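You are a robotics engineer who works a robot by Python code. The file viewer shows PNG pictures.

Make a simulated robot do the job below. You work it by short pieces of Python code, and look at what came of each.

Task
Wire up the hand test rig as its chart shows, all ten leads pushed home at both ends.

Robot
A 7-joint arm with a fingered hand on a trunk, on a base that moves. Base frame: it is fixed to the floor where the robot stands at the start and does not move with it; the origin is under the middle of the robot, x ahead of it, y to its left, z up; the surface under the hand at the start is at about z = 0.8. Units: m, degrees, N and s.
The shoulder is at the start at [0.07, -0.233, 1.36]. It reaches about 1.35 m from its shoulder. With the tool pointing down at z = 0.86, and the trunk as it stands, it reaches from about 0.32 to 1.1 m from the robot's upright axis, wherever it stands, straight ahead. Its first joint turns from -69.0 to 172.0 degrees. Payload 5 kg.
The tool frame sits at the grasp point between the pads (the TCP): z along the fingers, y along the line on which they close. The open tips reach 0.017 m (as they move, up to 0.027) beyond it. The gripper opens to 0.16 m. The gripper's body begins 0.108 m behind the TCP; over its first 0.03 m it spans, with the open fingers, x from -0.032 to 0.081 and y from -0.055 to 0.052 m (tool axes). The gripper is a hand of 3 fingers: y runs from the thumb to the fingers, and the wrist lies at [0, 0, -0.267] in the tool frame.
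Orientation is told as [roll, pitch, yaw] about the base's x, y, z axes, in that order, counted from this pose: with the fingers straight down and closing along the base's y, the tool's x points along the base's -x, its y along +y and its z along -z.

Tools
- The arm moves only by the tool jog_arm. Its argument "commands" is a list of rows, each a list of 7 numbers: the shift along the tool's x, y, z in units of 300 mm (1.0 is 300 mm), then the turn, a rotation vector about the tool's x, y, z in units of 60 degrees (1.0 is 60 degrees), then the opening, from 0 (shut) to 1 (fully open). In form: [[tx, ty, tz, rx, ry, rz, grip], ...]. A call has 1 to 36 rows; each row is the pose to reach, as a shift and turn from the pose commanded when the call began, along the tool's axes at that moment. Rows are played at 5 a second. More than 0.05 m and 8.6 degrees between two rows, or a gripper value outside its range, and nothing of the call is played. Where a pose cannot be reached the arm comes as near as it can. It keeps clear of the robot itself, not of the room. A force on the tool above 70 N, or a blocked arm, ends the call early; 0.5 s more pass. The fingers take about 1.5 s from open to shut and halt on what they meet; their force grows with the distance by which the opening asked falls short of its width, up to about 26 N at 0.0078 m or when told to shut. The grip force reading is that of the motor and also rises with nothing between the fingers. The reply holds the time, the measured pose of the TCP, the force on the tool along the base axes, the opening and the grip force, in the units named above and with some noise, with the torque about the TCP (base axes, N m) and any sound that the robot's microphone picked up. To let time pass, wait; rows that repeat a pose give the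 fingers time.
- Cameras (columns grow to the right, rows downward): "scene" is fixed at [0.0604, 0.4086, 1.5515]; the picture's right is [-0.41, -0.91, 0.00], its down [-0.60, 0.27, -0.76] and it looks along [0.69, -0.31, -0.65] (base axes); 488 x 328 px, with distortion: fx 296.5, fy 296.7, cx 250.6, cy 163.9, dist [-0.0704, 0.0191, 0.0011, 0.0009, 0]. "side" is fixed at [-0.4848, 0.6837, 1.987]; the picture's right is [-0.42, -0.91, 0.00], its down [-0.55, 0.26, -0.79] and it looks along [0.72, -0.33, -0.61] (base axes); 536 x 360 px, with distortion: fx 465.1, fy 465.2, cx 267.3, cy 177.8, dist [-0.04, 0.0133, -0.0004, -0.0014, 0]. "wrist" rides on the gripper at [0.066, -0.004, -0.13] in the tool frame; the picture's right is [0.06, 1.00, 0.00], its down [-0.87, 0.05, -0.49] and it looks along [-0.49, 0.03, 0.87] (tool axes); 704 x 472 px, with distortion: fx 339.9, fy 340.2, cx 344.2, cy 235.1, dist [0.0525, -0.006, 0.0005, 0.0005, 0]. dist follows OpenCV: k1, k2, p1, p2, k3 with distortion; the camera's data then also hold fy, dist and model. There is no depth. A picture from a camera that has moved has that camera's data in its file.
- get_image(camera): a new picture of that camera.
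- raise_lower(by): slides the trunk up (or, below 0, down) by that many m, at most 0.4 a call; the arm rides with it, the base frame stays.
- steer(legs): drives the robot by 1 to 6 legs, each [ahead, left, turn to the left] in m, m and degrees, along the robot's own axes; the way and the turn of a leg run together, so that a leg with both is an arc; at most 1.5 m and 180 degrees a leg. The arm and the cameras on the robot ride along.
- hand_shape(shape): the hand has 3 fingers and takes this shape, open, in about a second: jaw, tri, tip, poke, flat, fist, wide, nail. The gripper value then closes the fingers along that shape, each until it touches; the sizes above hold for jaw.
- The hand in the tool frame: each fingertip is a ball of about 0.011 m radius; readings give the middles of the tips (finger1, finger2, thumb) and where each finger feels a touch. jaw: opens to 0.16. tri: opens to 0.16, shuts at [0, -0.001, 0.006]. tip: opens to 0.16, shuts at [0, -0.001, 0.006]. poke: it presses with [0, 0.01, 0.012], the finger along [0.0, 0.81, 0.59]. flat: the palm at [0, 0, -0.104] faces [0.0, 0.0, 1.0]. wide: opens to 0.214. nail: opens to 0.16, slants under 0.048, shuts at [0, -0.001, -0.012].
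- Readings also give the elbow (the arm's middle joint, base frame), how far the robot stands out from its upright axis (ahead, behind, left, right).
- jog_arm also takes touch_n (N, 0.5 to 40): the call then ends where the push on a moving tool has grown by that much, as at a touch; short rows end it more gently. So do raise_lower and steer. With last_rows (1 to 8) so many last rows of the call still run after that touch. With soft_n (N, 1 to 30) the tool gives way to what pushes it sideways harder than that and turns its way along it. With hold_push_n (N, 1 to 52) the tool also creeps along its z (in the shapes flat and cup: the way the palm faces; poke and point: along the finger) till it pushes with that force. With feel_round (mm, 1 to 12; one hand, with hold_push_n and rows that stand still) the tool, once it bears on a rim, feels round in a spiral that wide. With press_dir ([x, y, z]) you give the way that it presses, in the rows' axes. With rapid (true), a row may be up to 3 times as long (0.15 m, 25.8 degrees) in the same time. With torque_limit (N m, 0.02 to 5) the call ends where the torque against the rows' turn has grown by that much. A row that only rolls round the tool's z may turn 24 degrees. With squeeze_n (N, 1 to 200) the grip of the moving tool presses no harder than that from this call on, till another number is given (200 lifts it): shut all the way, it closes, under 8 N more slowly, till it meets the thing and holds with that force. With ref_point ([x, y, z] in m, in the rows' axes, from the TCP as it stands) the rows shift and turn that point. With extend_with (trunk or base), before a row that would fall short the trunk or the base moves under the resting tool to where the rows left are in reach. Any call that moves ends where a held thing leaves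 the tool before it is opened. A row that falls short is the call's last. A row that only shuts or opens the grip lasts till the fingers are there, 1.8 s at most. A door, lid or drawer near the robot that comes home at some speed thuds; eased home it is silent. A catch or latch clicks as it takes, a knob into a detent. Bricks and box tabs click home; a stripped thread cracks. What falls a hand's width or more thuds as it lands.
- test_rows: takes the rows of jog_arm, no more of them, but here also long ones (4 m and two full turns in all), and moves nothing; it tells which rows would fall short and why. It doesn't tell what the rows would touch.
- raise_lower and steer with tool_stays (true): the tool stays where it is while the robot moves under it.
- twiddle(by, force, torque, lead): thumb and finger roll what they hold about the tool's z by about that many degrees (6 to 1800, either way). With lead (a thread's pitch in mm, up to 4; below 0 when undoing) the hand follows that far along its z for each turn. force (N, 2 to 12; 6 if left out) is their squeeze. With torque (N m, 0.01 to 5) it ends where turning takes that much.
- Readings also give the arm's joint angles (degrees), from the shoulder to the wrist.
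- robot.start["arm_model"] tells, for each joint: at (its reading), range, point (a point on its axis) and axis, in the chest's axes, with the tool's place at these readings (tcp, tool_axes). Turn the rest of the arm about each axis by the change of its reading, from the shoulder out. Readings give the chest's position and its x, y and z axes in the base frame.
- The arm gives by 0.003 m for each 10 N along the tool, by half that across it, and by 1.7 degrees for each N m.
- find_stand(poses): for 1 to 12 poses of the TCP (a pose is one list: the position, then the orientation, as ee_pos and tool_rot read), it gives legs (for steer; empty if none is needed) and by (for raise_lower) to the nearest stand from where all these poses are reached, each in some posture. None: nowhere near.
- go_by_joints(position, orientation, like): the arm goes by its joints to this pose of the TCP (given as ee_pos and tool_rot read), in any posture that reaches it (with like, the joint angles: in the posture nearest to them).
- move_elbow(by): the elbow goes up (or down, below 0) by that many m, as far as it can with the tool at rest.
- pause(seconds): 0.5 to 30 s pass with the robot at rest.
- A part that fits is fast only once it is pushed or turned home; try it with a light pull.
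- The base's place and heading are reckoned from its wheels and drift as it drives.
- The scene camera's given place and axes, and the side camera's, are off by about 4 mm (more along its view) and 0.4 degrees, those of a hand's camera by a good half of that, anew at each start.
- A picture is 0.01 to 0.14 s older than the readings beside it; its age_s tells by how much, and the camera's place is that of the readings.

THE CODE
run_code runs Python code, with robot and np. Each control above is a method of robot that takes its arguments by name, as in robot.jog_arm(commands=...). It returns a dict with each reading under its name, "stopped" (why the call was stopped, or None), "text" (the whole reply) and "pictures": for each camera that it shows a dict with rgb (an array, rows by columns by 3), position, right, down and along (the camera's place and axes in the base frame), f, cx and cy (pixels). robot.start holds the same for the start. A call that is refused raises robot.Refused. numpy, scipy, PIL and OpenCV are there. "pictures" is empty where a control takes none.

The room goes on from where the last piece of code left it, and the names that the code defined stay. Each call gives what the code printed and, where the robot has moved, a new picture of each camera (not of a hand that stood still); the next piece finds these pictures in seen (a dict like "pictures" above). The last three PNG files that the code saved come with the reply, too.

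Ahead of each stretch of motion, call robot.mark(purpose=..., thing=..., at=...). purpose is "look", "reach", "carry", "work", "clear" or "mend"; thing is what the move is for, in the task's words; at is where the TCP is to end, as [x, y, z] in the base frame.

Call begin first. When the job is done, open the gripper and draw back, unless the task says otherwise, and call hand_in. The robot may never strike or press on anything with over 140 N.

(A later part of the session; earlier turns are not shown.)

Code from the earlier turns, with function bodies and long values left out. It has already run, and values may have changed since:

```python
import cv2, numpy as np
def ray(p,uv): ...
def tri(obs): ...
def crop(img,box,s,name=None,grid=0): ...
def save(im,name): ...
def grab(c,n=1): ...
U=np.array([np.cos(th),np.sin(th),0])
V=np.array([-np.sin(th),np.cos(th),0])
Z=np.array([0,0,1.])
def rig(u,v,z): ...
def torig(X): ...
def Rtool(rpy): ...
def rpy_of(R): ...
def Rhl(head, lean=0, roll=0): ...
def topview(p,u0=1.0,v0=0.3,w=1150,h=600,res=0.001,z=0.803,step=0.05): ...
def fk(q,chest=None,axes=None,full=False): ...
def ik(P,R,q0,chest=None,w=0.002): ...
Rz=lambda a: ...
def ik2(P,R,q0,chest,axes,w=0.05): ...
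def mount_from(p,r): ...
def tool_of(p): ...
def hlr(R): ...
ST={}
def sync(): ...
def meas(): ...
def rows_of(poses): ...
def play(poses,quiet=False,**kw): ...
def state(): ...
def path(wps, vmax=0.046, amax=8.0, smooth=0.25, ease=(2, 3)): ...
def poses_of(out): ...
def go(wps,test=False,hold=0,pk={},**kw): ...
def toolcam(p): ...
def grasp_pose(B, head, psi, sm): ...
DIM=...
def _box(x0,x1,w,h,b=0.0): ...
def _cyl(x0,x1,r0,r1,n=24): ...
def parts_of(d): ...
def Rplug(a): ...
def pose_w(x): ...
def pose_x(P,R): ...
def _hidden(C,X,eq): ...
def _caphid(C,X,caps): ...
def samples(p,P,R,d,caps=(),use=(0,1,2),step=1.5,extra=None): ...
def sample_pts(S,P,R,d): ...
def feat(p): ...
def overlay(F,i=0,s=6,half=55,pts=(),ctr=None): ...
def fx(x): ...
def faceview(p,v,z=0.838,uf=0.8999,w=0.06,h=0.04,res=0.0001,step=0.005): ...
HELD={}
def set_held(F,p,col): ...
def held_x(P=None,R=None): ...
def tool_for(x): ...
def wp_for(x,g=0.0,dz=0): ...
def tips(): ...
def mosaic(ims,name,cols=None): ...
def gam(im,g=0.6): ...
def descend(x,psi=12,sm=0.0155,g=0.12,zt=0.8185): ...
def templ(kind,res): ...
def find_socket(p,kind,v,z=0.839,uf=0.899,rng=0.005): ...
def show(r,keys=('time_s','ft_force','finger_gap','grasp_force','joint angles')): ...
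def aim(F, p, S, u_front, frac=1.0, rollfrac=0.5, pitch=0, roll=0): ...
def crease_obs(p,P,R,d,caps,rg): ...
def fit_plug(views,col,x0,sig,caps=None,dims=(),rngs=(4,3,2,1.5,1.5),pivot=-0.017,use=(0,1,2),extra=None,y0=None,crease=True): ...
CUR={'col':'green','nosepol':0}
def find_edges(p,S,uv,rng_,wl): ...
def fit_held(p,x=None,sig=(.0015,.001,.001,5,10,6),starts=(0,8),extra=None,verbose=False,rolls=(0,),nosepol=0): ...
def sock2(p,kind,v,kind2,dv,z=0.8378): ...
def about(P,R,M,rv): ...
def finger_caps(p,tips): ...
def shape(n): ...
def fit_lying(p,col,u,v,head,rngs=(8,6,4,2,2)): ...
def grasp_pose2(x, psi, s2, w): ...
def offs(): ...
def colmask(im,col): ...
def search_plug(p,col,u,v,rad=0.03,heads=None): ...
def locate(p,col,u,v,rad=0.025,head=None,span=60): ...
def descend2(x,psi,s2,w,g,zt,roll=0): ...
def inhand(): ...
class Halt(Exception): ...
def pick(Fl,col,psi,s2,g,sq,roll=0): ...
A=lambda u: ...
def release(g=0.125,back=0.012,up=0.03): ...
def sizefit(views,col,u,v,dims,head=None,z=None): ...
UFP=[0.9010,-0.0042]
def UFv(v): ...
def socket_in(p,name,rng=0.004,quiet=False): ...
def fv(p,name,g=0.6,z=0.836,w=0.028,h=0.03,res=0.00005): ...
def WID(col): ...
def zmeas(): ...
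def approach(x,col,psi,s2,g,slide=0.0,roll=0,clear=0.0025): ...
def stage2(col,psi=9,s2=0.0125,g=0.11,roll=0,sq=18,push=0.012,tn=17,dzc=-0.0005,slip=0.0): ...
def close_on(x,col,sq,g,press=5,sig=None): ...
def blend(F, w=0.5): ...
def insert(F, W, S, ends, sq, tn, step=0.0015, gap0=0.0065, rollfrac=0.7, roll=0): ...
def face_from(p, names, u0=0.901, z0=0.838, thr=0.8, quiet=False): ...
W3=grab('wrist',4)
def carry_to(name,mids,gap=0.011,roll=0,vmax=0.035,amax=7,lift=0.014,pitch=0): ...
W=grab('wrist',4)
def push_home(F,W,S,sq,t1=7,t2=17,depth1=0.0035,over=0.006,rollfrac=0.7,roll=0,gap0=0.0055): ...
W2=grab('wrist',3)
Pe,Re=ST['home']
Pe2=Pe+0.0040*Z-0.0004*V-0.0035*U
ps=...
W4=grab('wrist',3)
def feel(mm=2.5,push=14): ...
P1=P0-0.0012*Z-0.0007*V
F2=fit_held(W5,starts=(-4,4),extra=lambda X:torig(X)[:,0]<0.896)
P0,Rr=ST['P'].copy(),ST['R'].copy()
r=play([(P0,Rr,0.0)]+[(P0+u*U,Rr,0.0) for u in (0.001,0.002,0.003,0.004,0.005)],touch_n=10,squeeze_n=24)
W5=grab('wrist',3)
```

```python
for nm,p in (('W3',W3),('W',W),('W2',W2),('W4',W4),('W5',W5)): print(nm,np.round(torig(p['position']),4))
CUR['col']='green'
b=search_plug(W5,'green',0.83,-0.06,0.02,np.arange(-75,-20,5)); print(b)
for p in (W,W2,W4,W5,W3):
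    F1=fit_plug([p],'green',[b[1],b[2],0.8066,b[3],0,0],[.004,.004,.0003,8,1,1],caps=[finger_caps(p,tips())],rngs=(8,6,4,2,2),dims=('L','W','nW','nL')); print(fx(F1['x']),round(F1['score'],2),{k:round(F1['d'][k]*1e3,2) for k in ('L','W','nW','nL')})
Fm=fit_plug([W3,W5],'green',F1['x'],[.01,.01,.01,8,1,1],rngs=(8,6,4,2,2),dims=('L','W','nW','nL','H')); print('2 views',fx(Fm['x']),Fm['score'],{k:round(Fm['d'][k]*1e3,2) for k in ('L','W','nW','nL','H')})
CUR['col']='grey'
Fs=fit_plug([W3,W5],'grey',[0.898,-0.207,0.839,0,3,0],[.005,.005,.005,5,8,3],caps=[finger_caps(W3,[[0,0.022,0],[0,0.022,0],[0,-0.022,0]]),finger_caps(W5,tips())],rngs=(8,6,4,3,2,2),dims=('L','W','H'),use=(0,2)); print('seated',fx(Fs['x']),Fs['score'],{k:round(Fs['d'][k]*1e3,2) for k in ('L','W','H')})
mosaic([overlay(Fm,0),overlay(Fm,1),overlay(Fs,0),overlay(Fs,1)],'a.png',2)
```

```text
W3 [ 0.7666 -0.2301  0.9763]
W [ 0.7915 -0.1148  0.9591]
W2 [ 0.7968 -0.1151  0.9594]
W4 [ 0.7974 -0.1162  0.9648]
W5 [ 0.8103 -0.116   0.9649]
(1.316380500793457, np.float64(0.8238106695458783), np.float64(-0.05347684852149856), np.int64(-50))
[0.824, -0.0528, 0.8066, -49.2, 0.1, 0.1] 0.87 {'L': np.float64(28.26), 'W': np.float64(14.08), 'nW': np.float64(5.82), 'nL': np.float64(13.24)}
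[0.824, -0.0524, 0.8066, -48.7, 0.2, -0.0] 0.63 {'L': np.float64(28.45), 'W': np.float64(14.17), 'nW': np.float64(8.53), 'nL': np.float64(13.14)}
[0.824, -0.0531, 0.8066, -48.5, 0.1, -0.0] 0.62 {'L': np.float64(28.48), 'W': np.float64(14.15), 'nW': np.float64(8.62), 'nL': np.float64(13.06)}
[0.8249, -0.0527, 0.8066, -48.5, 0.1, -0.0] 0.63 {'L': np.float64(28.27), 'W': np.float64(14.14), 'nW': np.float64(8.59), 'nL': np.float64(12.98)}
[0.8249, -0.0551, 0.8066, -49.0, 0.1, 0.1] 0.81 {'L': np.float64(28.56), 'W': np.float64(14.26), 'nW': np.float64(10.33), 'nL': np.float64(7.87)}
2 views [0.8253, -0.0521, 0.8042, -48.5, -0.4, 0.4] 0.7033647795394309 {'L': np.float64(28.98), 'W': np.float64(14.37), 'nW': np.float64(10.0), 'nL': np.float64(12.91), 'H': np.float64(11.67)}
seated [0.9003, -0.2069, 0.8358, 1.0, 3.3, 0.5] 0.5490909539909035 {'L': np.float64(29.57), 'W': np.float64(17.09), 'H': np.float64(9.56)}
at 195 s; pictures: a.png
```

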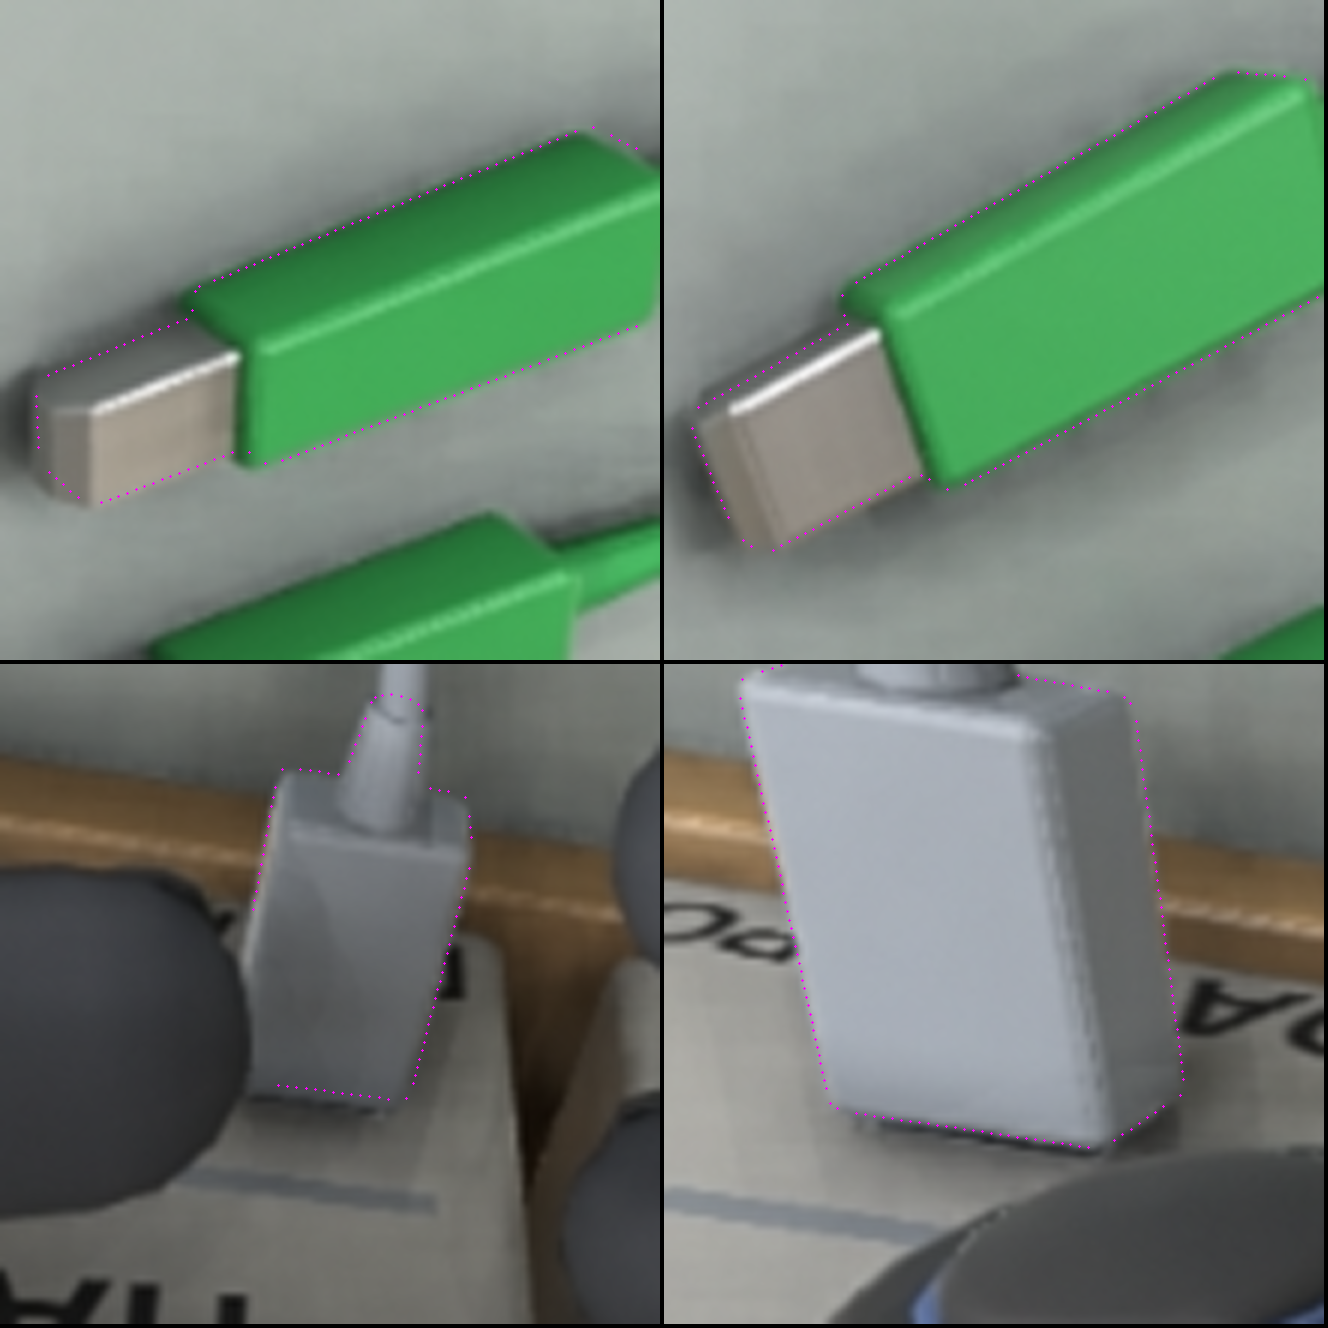

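```python
UFP[0]=0.8964; UFP[1]=-0.0018; ZS=0.8420
robot.mark(purpose='clear',thing='grey lead plug in PAD READER DATA',at=[float(a) for a in ST['P']-0.02*U+0.04*Z])
r=release(g=0.14,back=0.022,up=0.04)
W6=grab('wrist',4); Sc=grab('scene',6); Sd=grab('side',6)
mosaic([fv(W6,'dataR',w=0.04,h=0.033,z=0.842),fv(W6,'dataD',w=0.04,h=0.033,z=0.842)],'a.png',2)
mosaic([topview(Sc,0.93,-0.05,1200,900,0.0005,z=0.806)],'b.png',1)
```

```text
cam [ 0.8519 -0.1017  0.8754] ee [ 0.8531 -0.1013  0.8757] cmd [ 0.8519 -0.1005  0.8754] hlr [8.2, 0.4, 0.8] | 
   t=196.6 F(rig)=[0.5 0.1 0. ] gap=0.0209 grip=0.0
at 197 s; pictures: scene, wrist, side, a.png, b.png
```

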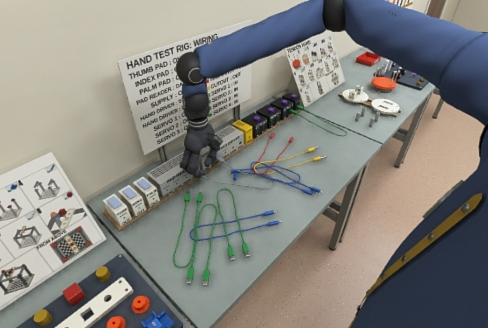

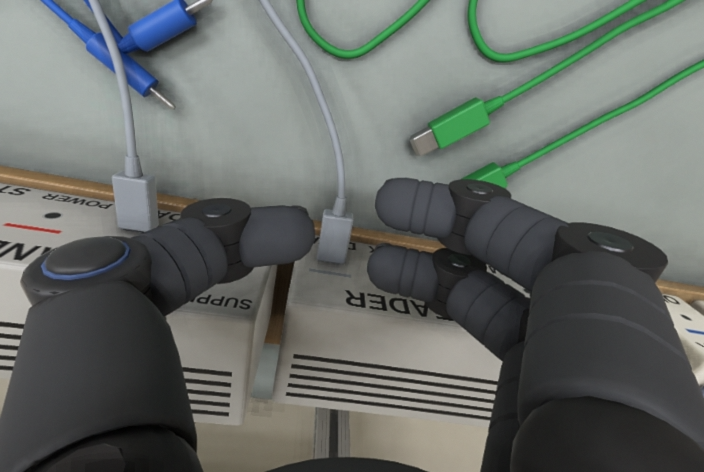

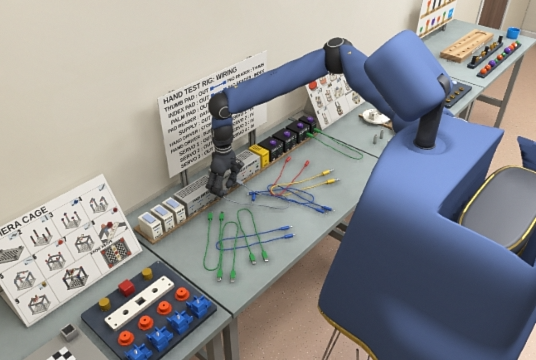

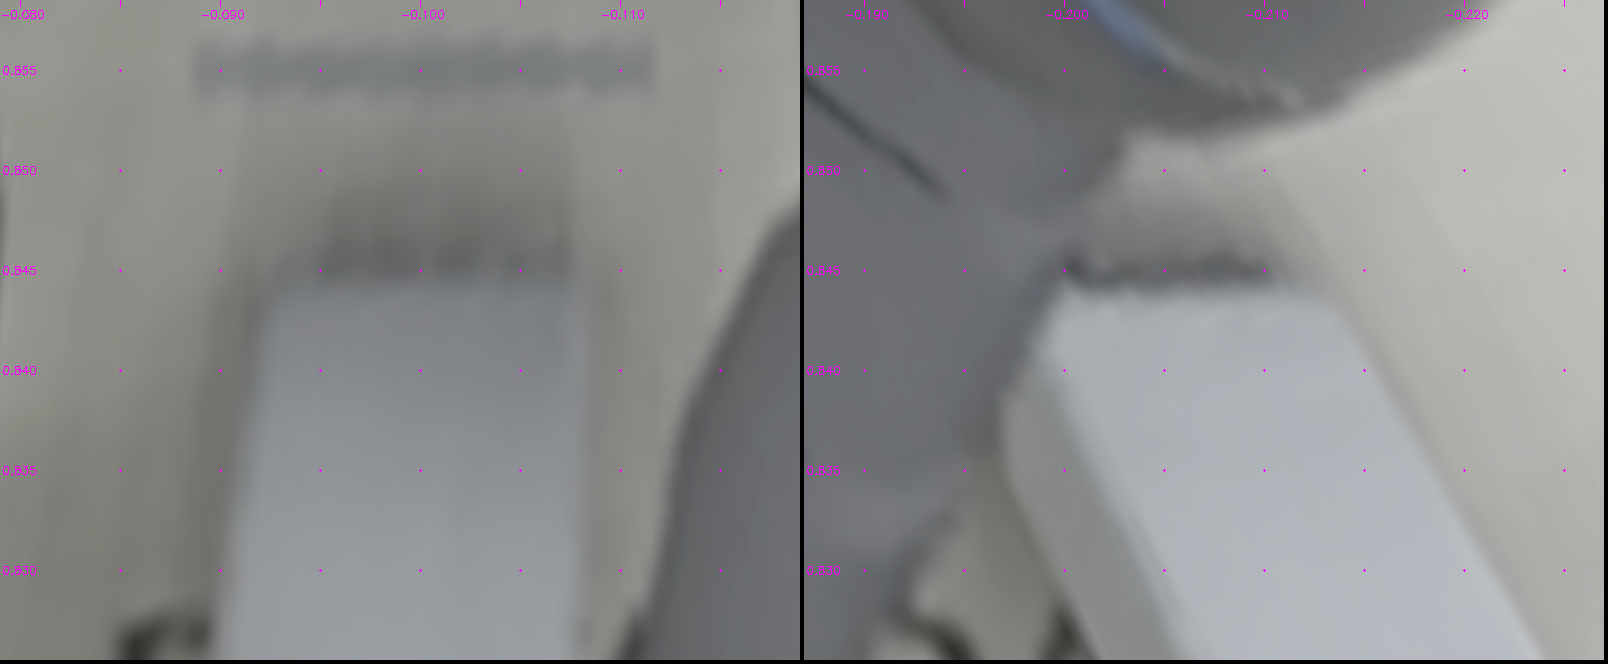

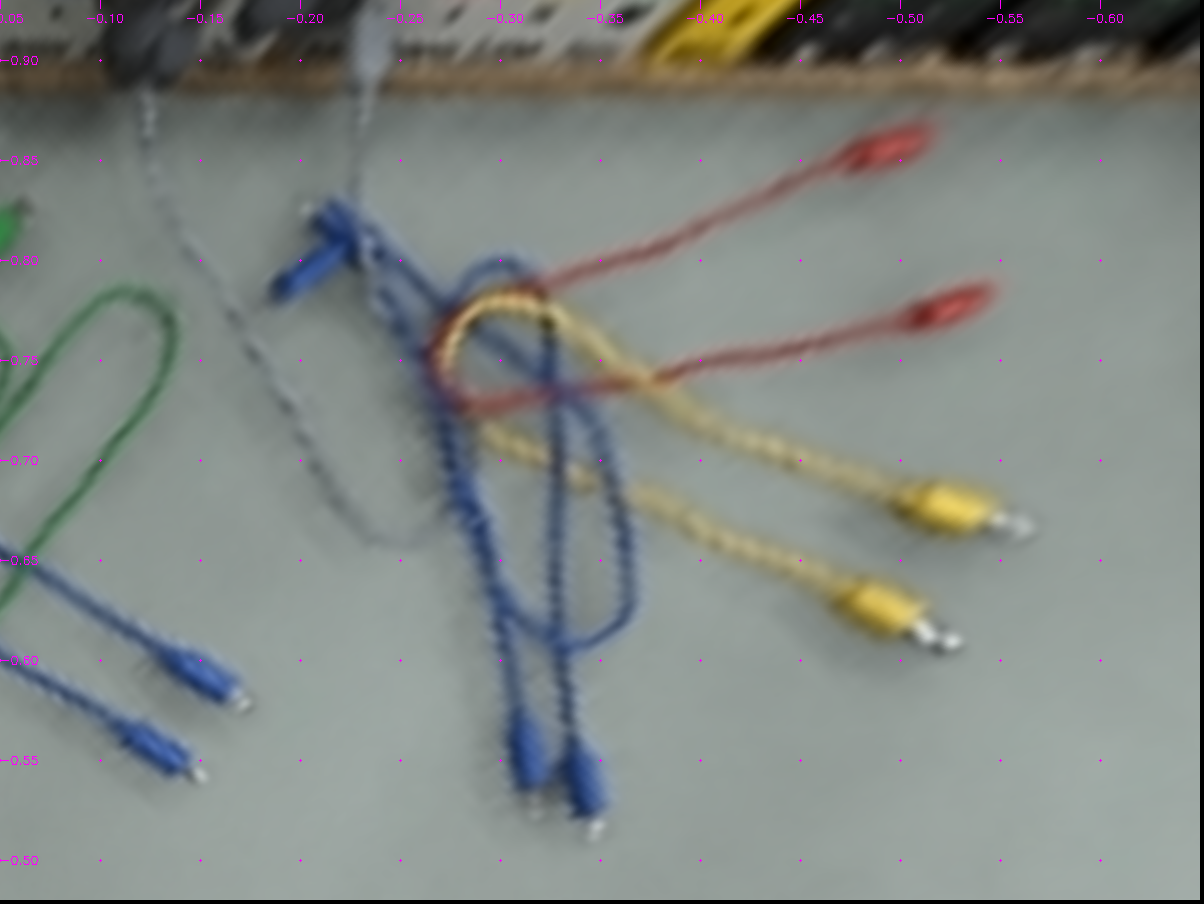

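```python
G,h=grasp_pose2([0.785,-0.54,0,-76],8,0.012,0.012)
robot.mark(purpose='reach',thing='first plug of the red lead',at=[float(a) for a in rig(G[0],G[1],0.80)])
r=go([[0.80,-0.17,0.895,-5,0,0,0.14],[0.775,-0.42,0.885,-52,0,0,0.13],[G[0],G[1],0.845,h,0,0,0.13]])
W=grab('wrist',4)
Fl=locate(W,'red',0.78,-0.525,0.025,-76,30)
Fd=fit_plug([W],'red',Fl['x'],[.004,.004,.0003,8,1,.01],caps=[finger_caps(W,tips())],rngs=(4,3,2,2),dims=('L','W','nL','nW','rL','r0','r1')); print(fx(Fd['x']),Fd['score'],{k:round(v*1e3,2) for k,v in Fd['d'].items() if k!='k'})
save(overlay(Fd),'a.png'); save(topview(W,0.90,-0.42,900,1000,0.0002,z=0.807,step=0.01),'b.png')
```

```text
cam [ 0.7765 -0.5178  0.8431] ee [ 0.7767 -0.5172  0.8426] cmd [ 0.7781 -0.5161  0.845 ] hlr [-68.2, -0.3, -0.0] | 
   t=199.7 F(rig)=[-0.4 -0.   0. ] gap=0.0211 grip=0.0 
search [  1.292   0.789  -0.543 -71.   ]
lying [0.7878, -0.541, 0.8067, -72.0, -0.4, 0.0] score 0.70 n 121
[0.7879, -0.5417, 0.8067, -72.3, -0.5, 0.0] 0.8830797206255654 {'L': np.float64(28.64), 'W': np.float64(12.11), 'nL': np.float64(7.6), 'nW': np.float64(2.74), 'rL': np.float64(10.36), 'r0': np.float64(3.78), 'r1': np.float64(2.53)}
at 200 s; pictures: scene, wrist, side, a.png, b.png
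```

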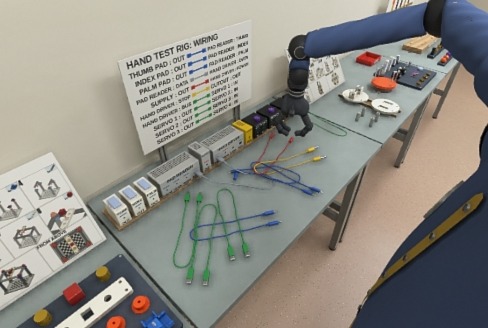

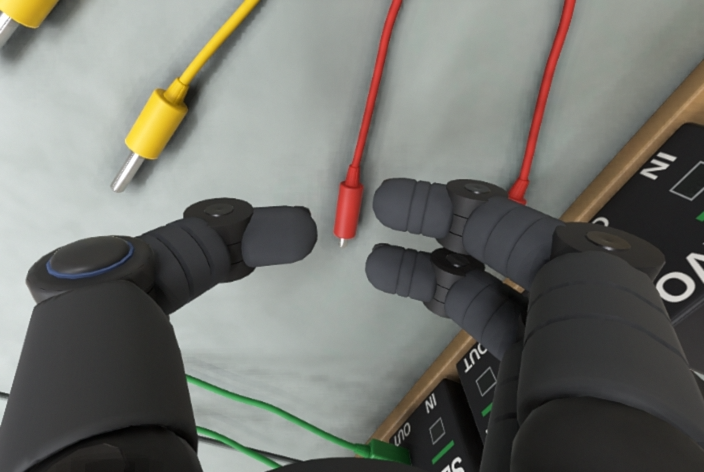

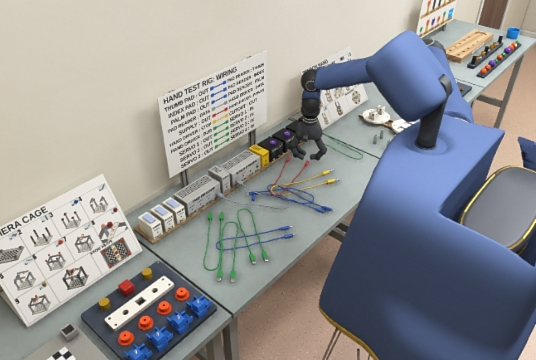

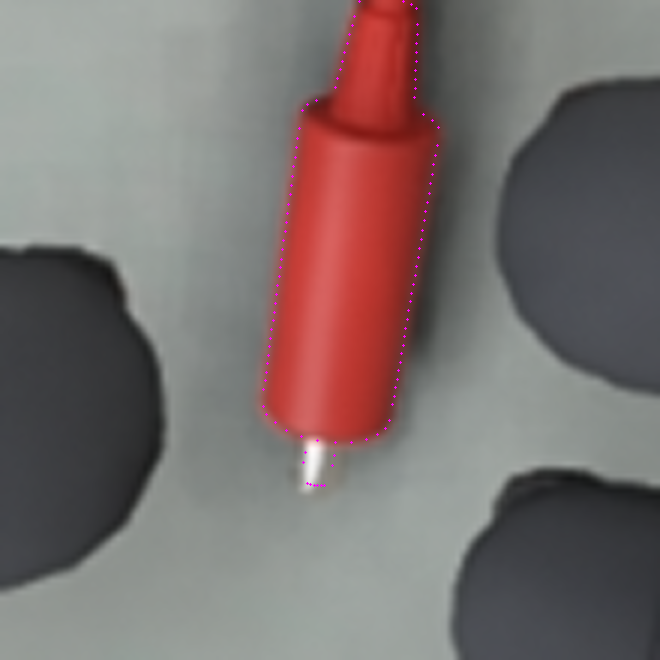

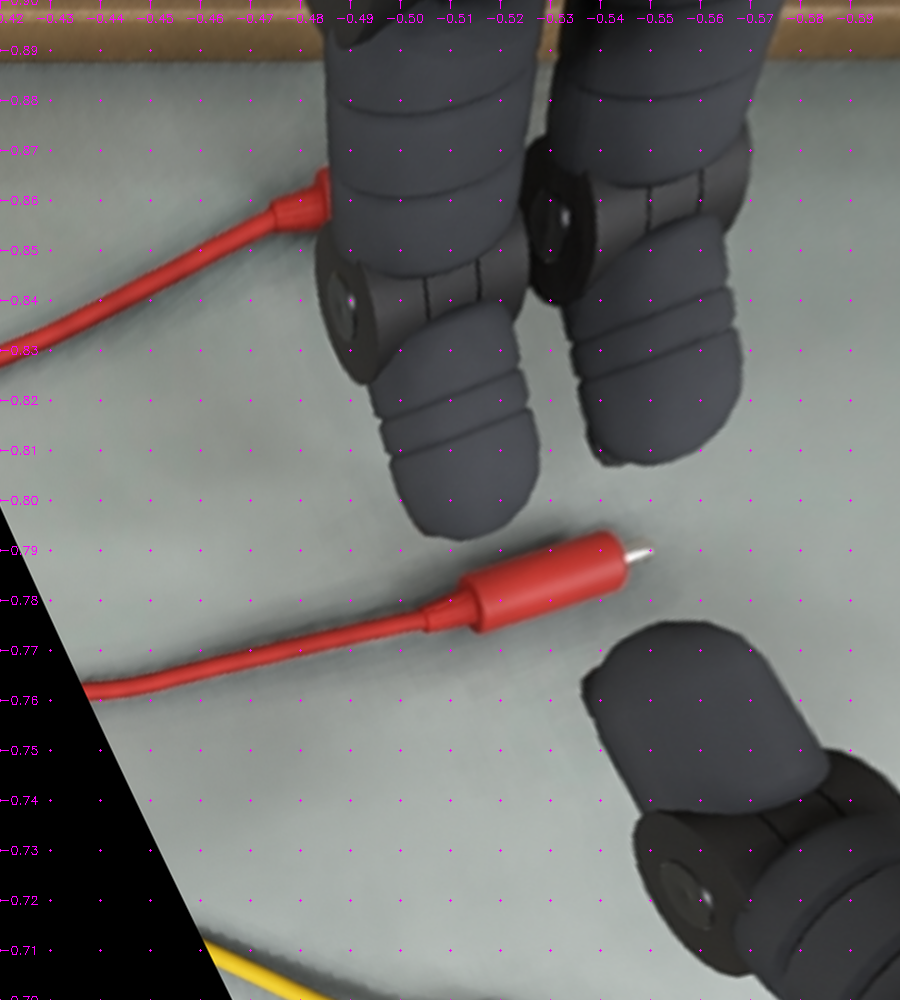

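```python
DIM['red'].update(L=0.0286,W=0.0121,nL=0.009,nW=0.0038,rL=0.0103,r0=0.0038,r1=0.0025)
def close_on(x,col,sq,g,press=5,sig=None,pre=2,n=3):
    r=play([(ST['P'],ST['R'],g)]*pre+[(ST['P'],ST['R'],0.0)]*n,squeeze_n=sq,hold_push_n=press)
    W=grab('wrist',3); CUR['col']=col; rnd=DIM[col]['k']=='cyl'
    F=fit_plug([W],col,x,sig or [.003,.003,.0005,5,2,0.01 if rnd else 3],caps=[finger_caps(W,tips())],rngs=(6,4,3,2,2),use=(0,2) if rnd else (0,1,2))
    set_held(F,W,col); print('grasped',fx(F['x']),'score %.2f'%F['score'],inhand()); F['W']=W
    return F
x=Fd['x'].copy(); x[4]=0
r=approach(x,'red',7,0.0125,0.13)
Fg=close_on(x,'red',16,0.13)
print(tips())
save(overlay(Fg),'a.png')
```

```text
cam [ 0.7809 -0.516   0.7991] ee [ 0.7816 -0.5173  0.7978] cmd [ 0.7809 -0.516   0.7991] hlr [-65.5, -0.1, 0.1] | stopped in row 3: the force on the tool changed by as much as was aske
   t=202.3 F(rig)=[-0.4  0.1  0.3] gap=0.0208 grip=0.0 
cam [ 0.7809 -0.5151  0.799 ] ee [ 0.7814 -0.515   0.7981] cmd [ 0.7809 -0.5151  0.799 ] hlr [-65.6, -0.1, -0.0] | 
   t=203.8 F(rig)=[-0.1  0.8  5.8] gap=0.0082 grip=15.9 > mean force: [0.21, 0.56, 4.07] > touch: [[0.0152, 0.0101, -0.0041], [-0.0144, 0.0103, -0.0051], [-0.0007, -0.0111, -0.0072]]
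grasped [0.7885, -0.5401, 0.8074, -71.3, 1.4, 0.0] score 0.85 [[-41.8, 11.3, 4.5], [-12.0, 15.4, 3.4], [-24.4, -15.6, 6.7]]
[[0.0147, 0.012, -0.0118], [-0.0154, 0.0131, -0.0115], [0.0001, -0.0165, -0.0145]]
at 204 s; pictures: scene, wrist, side, a.png
```

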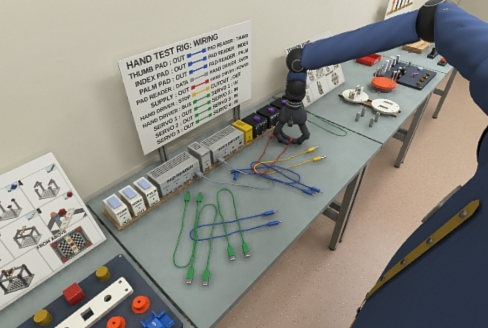

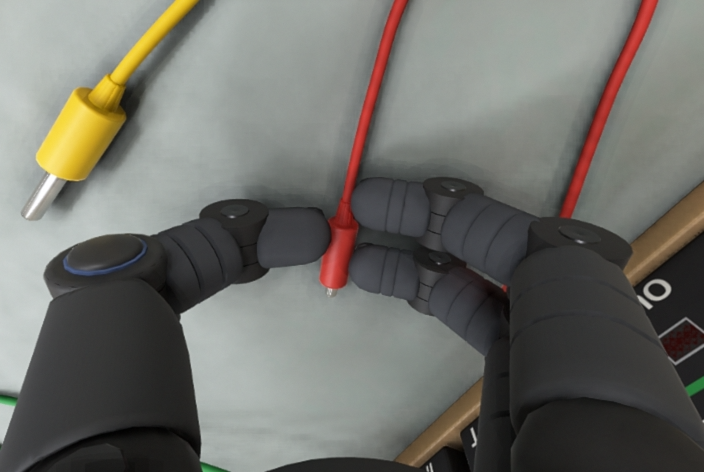

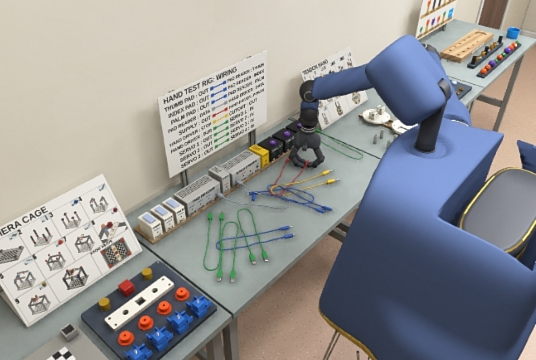

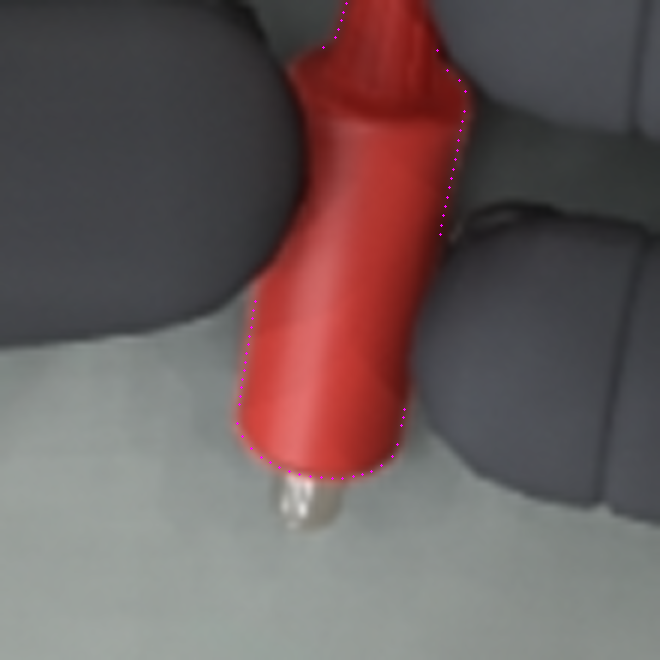

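```python
DIM['red'].update(nL=0.0082,nW=0.0046)
r=carry_to('power',[[0.765,-0.48,0.845,-55,0,0,0],[0.76,-0.30,0.862,-8,0,8,0]],roll=12,vmax=0.04)
W=grab('wrist',4); print(ST['r']['touch'],tips())
print('pred',fx(held_x()))
def fit_round(p,x=None,sig=(.0008,.001,.0015,4,8,0.01),starts=(-6,0,6),extra=None,use=(0,2),verbose=True):
    x=held_x(*tool_of(p)) if x is None else x; Fs=[]; CUR['col']=HELD['col']
    for s in starts:
        F=fit_plug([p],HELD['col'],x,sig,caps=[finger_caps(p,tips())],y0=[0,0,0,0,s,0],extra=extra,rngs=(4,3,2,2,2),dims=('W',),use=use); Fs.append(F)
        if verbose: print('   ',fx(F['x']),round(F['score'],2),F['n'])
    F=max(Fs,key=lambda F:F['score']); print('fit',fx(F['x']),'score %.2f n %d'%(F['score'],F['n']),'W %.1f'%(F['d']['W']*1e3),'tip',np.round(torig(F['P']+F['R'][:,0]*F['d']['nL']),4)); return F
F=fit_round(W); S,c=socket_in(W,'power')
mosaic([overlay(F,pts=[F['P']+F['R'][:,0]*F['d']['nL']]),fv(W,'power',w=0.04,h=0.033,z=0.838)],'a.png',2)
```

```text
cam [ 0.8485 -0.247   0.8319] ee [ 0.8478 -0.2481  0.8319] cmd [ 0.8501 -0.2466  0.8346] hlr [6.1, -0.3, 11.9] | 
   t=208.2 F(rig)=[0.2 1.  0.7] gap=0.0045 grip=16.1 > touch: [[0.0141, 0.0039, -0.0089], [-0.0139, 0.0053, -0.0105], [-0.0013, -0.0057, -0.0114]]
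[[0.0141, 0.0039, -0.0089], [-0.0139, 0.0053, -0.0105], [-0.0013, -0.0057, -0.0114]] [[0.0147, 0.012, -0.0118], [-0.0154, 0.0131, -0.0115], [0.0002, -0.0141, -0.0143]]
pred [0.8751, -0.2497, 0.8395, 0.2, 0.1, 11.8]
    [0.8748, -0.2488, 0.8393, 0.6, -1.6, 11.8] 0.87 55
    [0.8747, -0.2489, 0.8397, 0.1, -0.1, 11.8] 0.86 57
    [0.8747, -0.2489, 0.8397, 0.1, -0.1, 11.8] 0.85 57
fit [0.8748, -0.2488, 0.8393, 0.6, -1.6, 11.8] score 0.87 n 55 W 12.3 tip [ 0.883  -0.2487  0.8391]
socket power [ 0.8969 -0.2498  0.8423] in plane [ 0.8956 -0.2502  0.8437] match 0.97
at 209 s; pictures: scene, wrist, side, a.png
```

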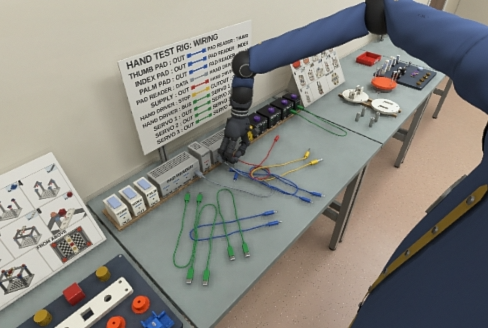

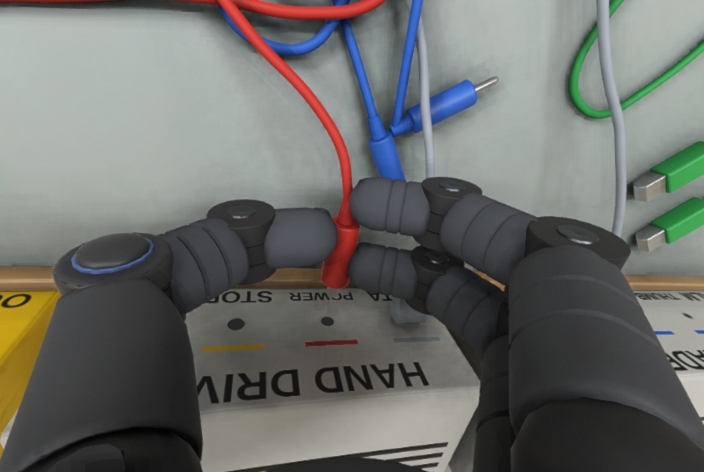

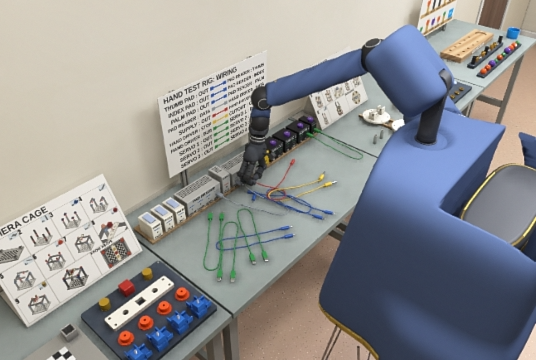

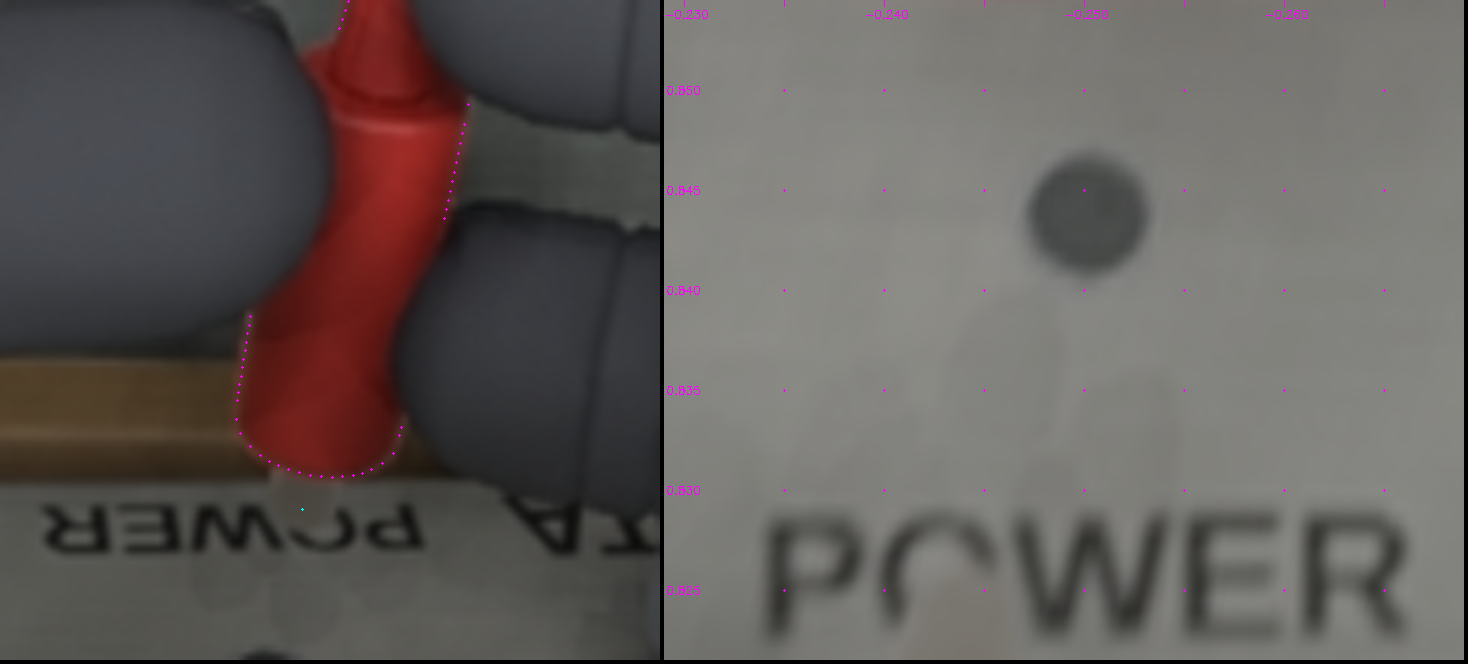

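```python
def push_home(F,W,S,sq2=22,t1=8,t2=17,depth1=0.0045,over=0.0065,roll=0,gap0=0.004,rollfrac=0.7):
    nL=DIM[HELD['col']]['nL']; u0=F['x'][0]-S[0]; u1=max(-nL-gap0,u0+0.001)
    Pe,Re=aim(F,W,S,S[0],rollfrac=rollfrac,roll=roll); ST['home']=(Pe,Re)
    robot.mark(purpose='work',thing='push the %s plug home'%HELD['col'],at=[float(a) for a in Pe])
    us=[u1,u1+0.0015]+list(np.arange(u1+0.003,-nL+depth1+1e-6,0.0015))
    if u1-u0>0.004: us=[u1-0.002]+us
    Ps=ST['P'].copy(); Pm0=tool_of(W)[0]
    r=play([(Pe+u*U,Re,0.0) for u in us],touch_n=t1)
    ST['snap']='snap' in r['text'] or 'click' in r['text']
    left=lambda:(S[0]-F['x'][0]-(0.5*(meas()[0]+ST['r']['ee_pos'])-Pm0)@U)*1000
    print('left to go %.1f mm'%left())
    if r['stopped']: return r
    st=0.0015 if nL<0.012 else 0.002
    r=play([(Pe+u*U,Re,0.0) for u in np.arange(us[-1]+st,over+1e-6,st)],touch_n=t2,squeeze_n=sq2)
    ST['snap']|='snap' in r['text'] or 'click' in r['text']; print('left to go %.1f mm'%left()); return r
def after(name,nm='a.png'):
    Wx=grab('wrist',3); mosaic([gam(crop(Wx['rgb'],(285,195,395,305),6),0.6),fv(Wx,name,w=0.04,h=0.033,z=0.84)],nm,2); return Wx
S=np.array([0.8962,-0.2500,0.8430])
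r=push_home(F,W,S,roll=12)
W2=after('power')
```

```text
cam [ 0.8651 -0.2488  0.8339] ee [ 0.8651 -0.2483  0.8351] cmd [ 0.867  -0.2475  0.8376] hlr [5.6, 1.2, 12.0] | 
   t=211.2 F(rig)=[-0.7 -0.6 -1.7] gap=0.0038 grip=16.1 > touch: [[0.0143, 0.003, -0.0076], [-0.0137, 0.0054, -0.0071], [-0.003, -0.0059, -0.0064]]
left to go 5.0 mm
cam [ 0.8737 -0.2487  0.8335] ee [ 0.8732 -0.2488  0.8339] cmd [ 0.8775 -0.2475  0.8376] hlr [5.6, 1.3, 11.9] | 
   t=213.0 F(rig)=[-10.8   0.6   1.8] gap=0.0021 grip=22.4 > touch: [[0.0114, 0.0027, -0.0051], [-0.0135, 0.0049, -0.0064], [-0.0036, -0.0058, -0.0063]] > heard: snap
left to go -3.4 mm
at 213 s; pictures: scene, wrist, side, a.png
```

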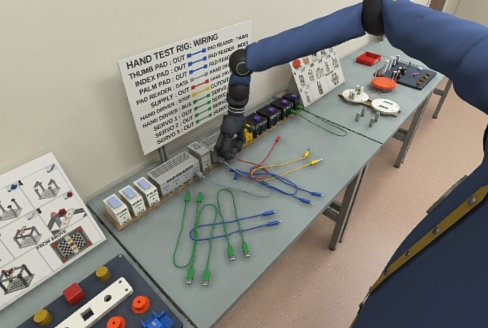

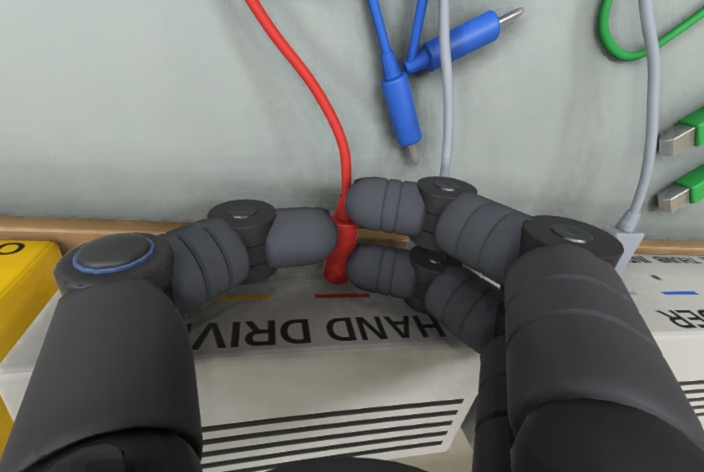

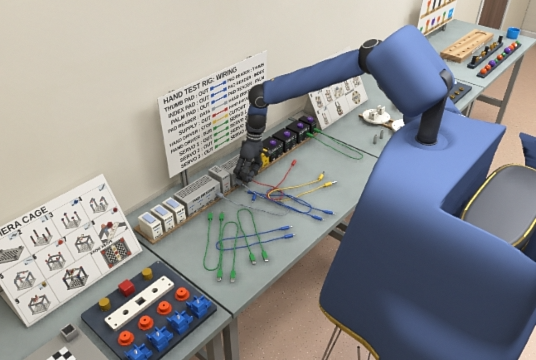

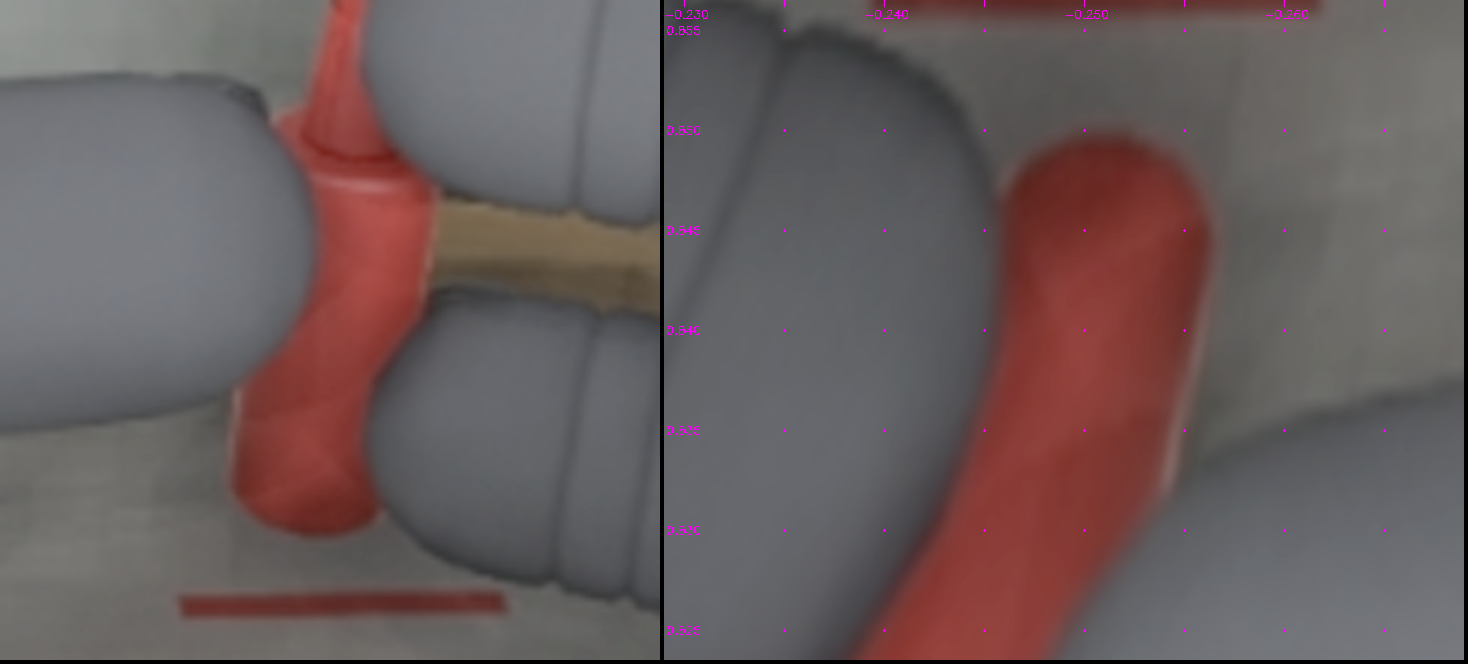

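```python
robot.mark(purpose='clear',thing='red lead plug in HAND DRIVER POWER',at=[float(a) for a in ST['P']-0.025*U+0.045*Z])
r=release(g=0.11,back=0.025,up=0.045)
W6=grab('wrist',4); Sc=grab('scene',6)
save(topview(W6,0.90,-0.10,1200,700,0.00025,z=0.807,step=0.02),'a.png')
mosaic([topview(Sc,0.93,-0.05,1200,900,0.0005,z=0.806)],'b.png',1)
```

```text
cam [ 0.8464 -0.2495  0.8784] ee [ 0.8475 -0.2488  0.879 ] cmd [ 0.8493 -0.2475  0.8826] hlr [5.5, 1.4, 11.9] | 
   t=214.6 F(rig)=[-0.5  0.4  0.4] gap=0.0175 grip=0.0
at 215 s; pictures: scene, wrist, side, a.png, b.png
```

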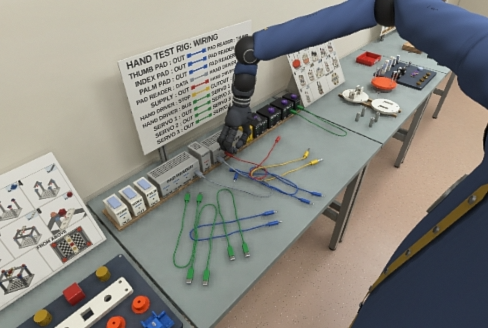

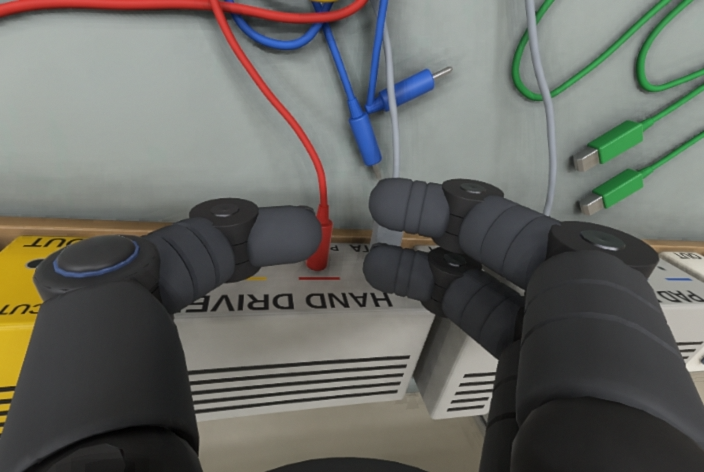

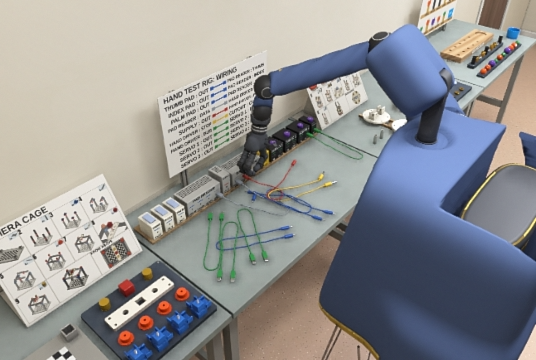

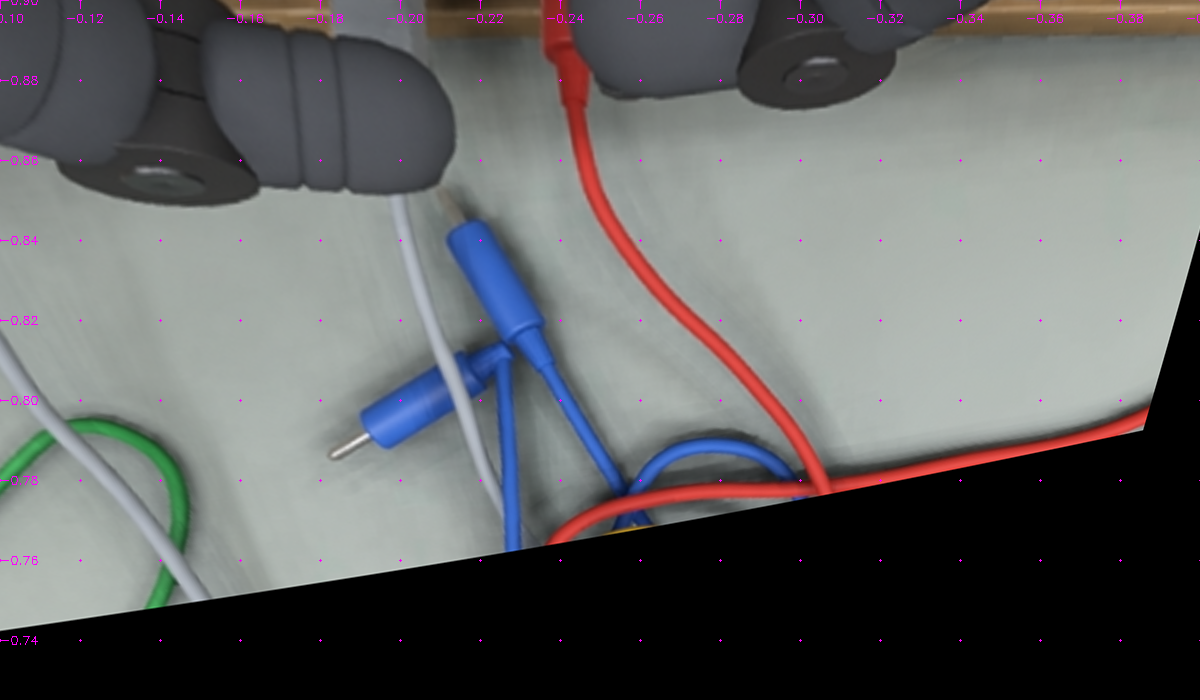

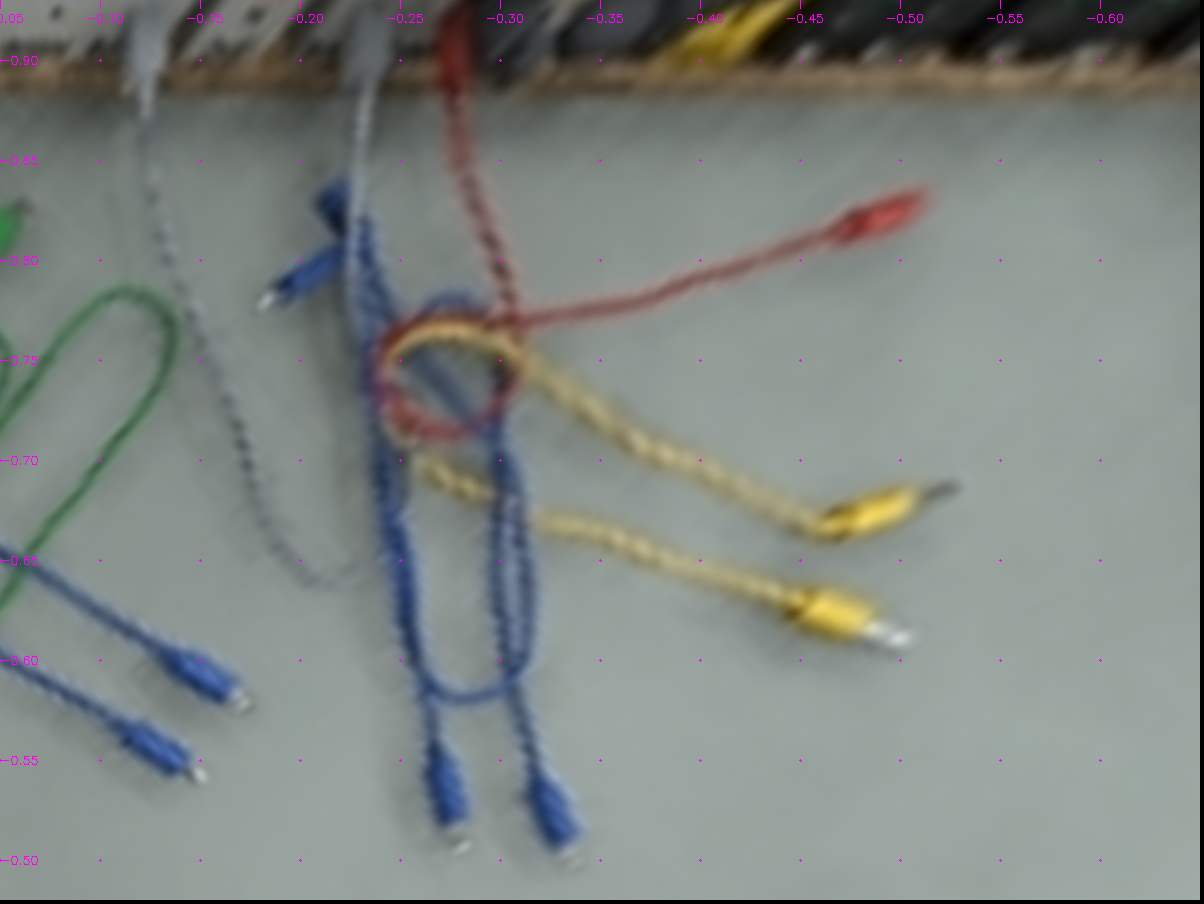

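```python
robot.mark(purpose='look',thing='crossings of the leads in the pile, on the way to the second red plug',at=[float(a) for a in rig(0.745,-0.32,0.895)])
r=go([[0.80,-0.27,0.895,0,-10,5,0.13],[0.745,-0.32,0.895,-15,-22,0,0.13]])
Wp=grab('wrist',4)
save(topview(Wp,0.86,-0.14,1200,1150,0.00025,z=0.805,step=0.02),'a.png')
```

```text
cam [ 0.7443 -0.322   0.8915] ee [ 0.7439 -0.3222  0.8901] cmd [ 0.745 -0.32   0.895] hlr [-15.2, -21.7, -0.2] | 
   t=216.4 F(rig)=[ 0.  -1.   0.3] gap=0.0196 grip=0.1
at 216 s; pictures: scene, wrist, side, a.png
```

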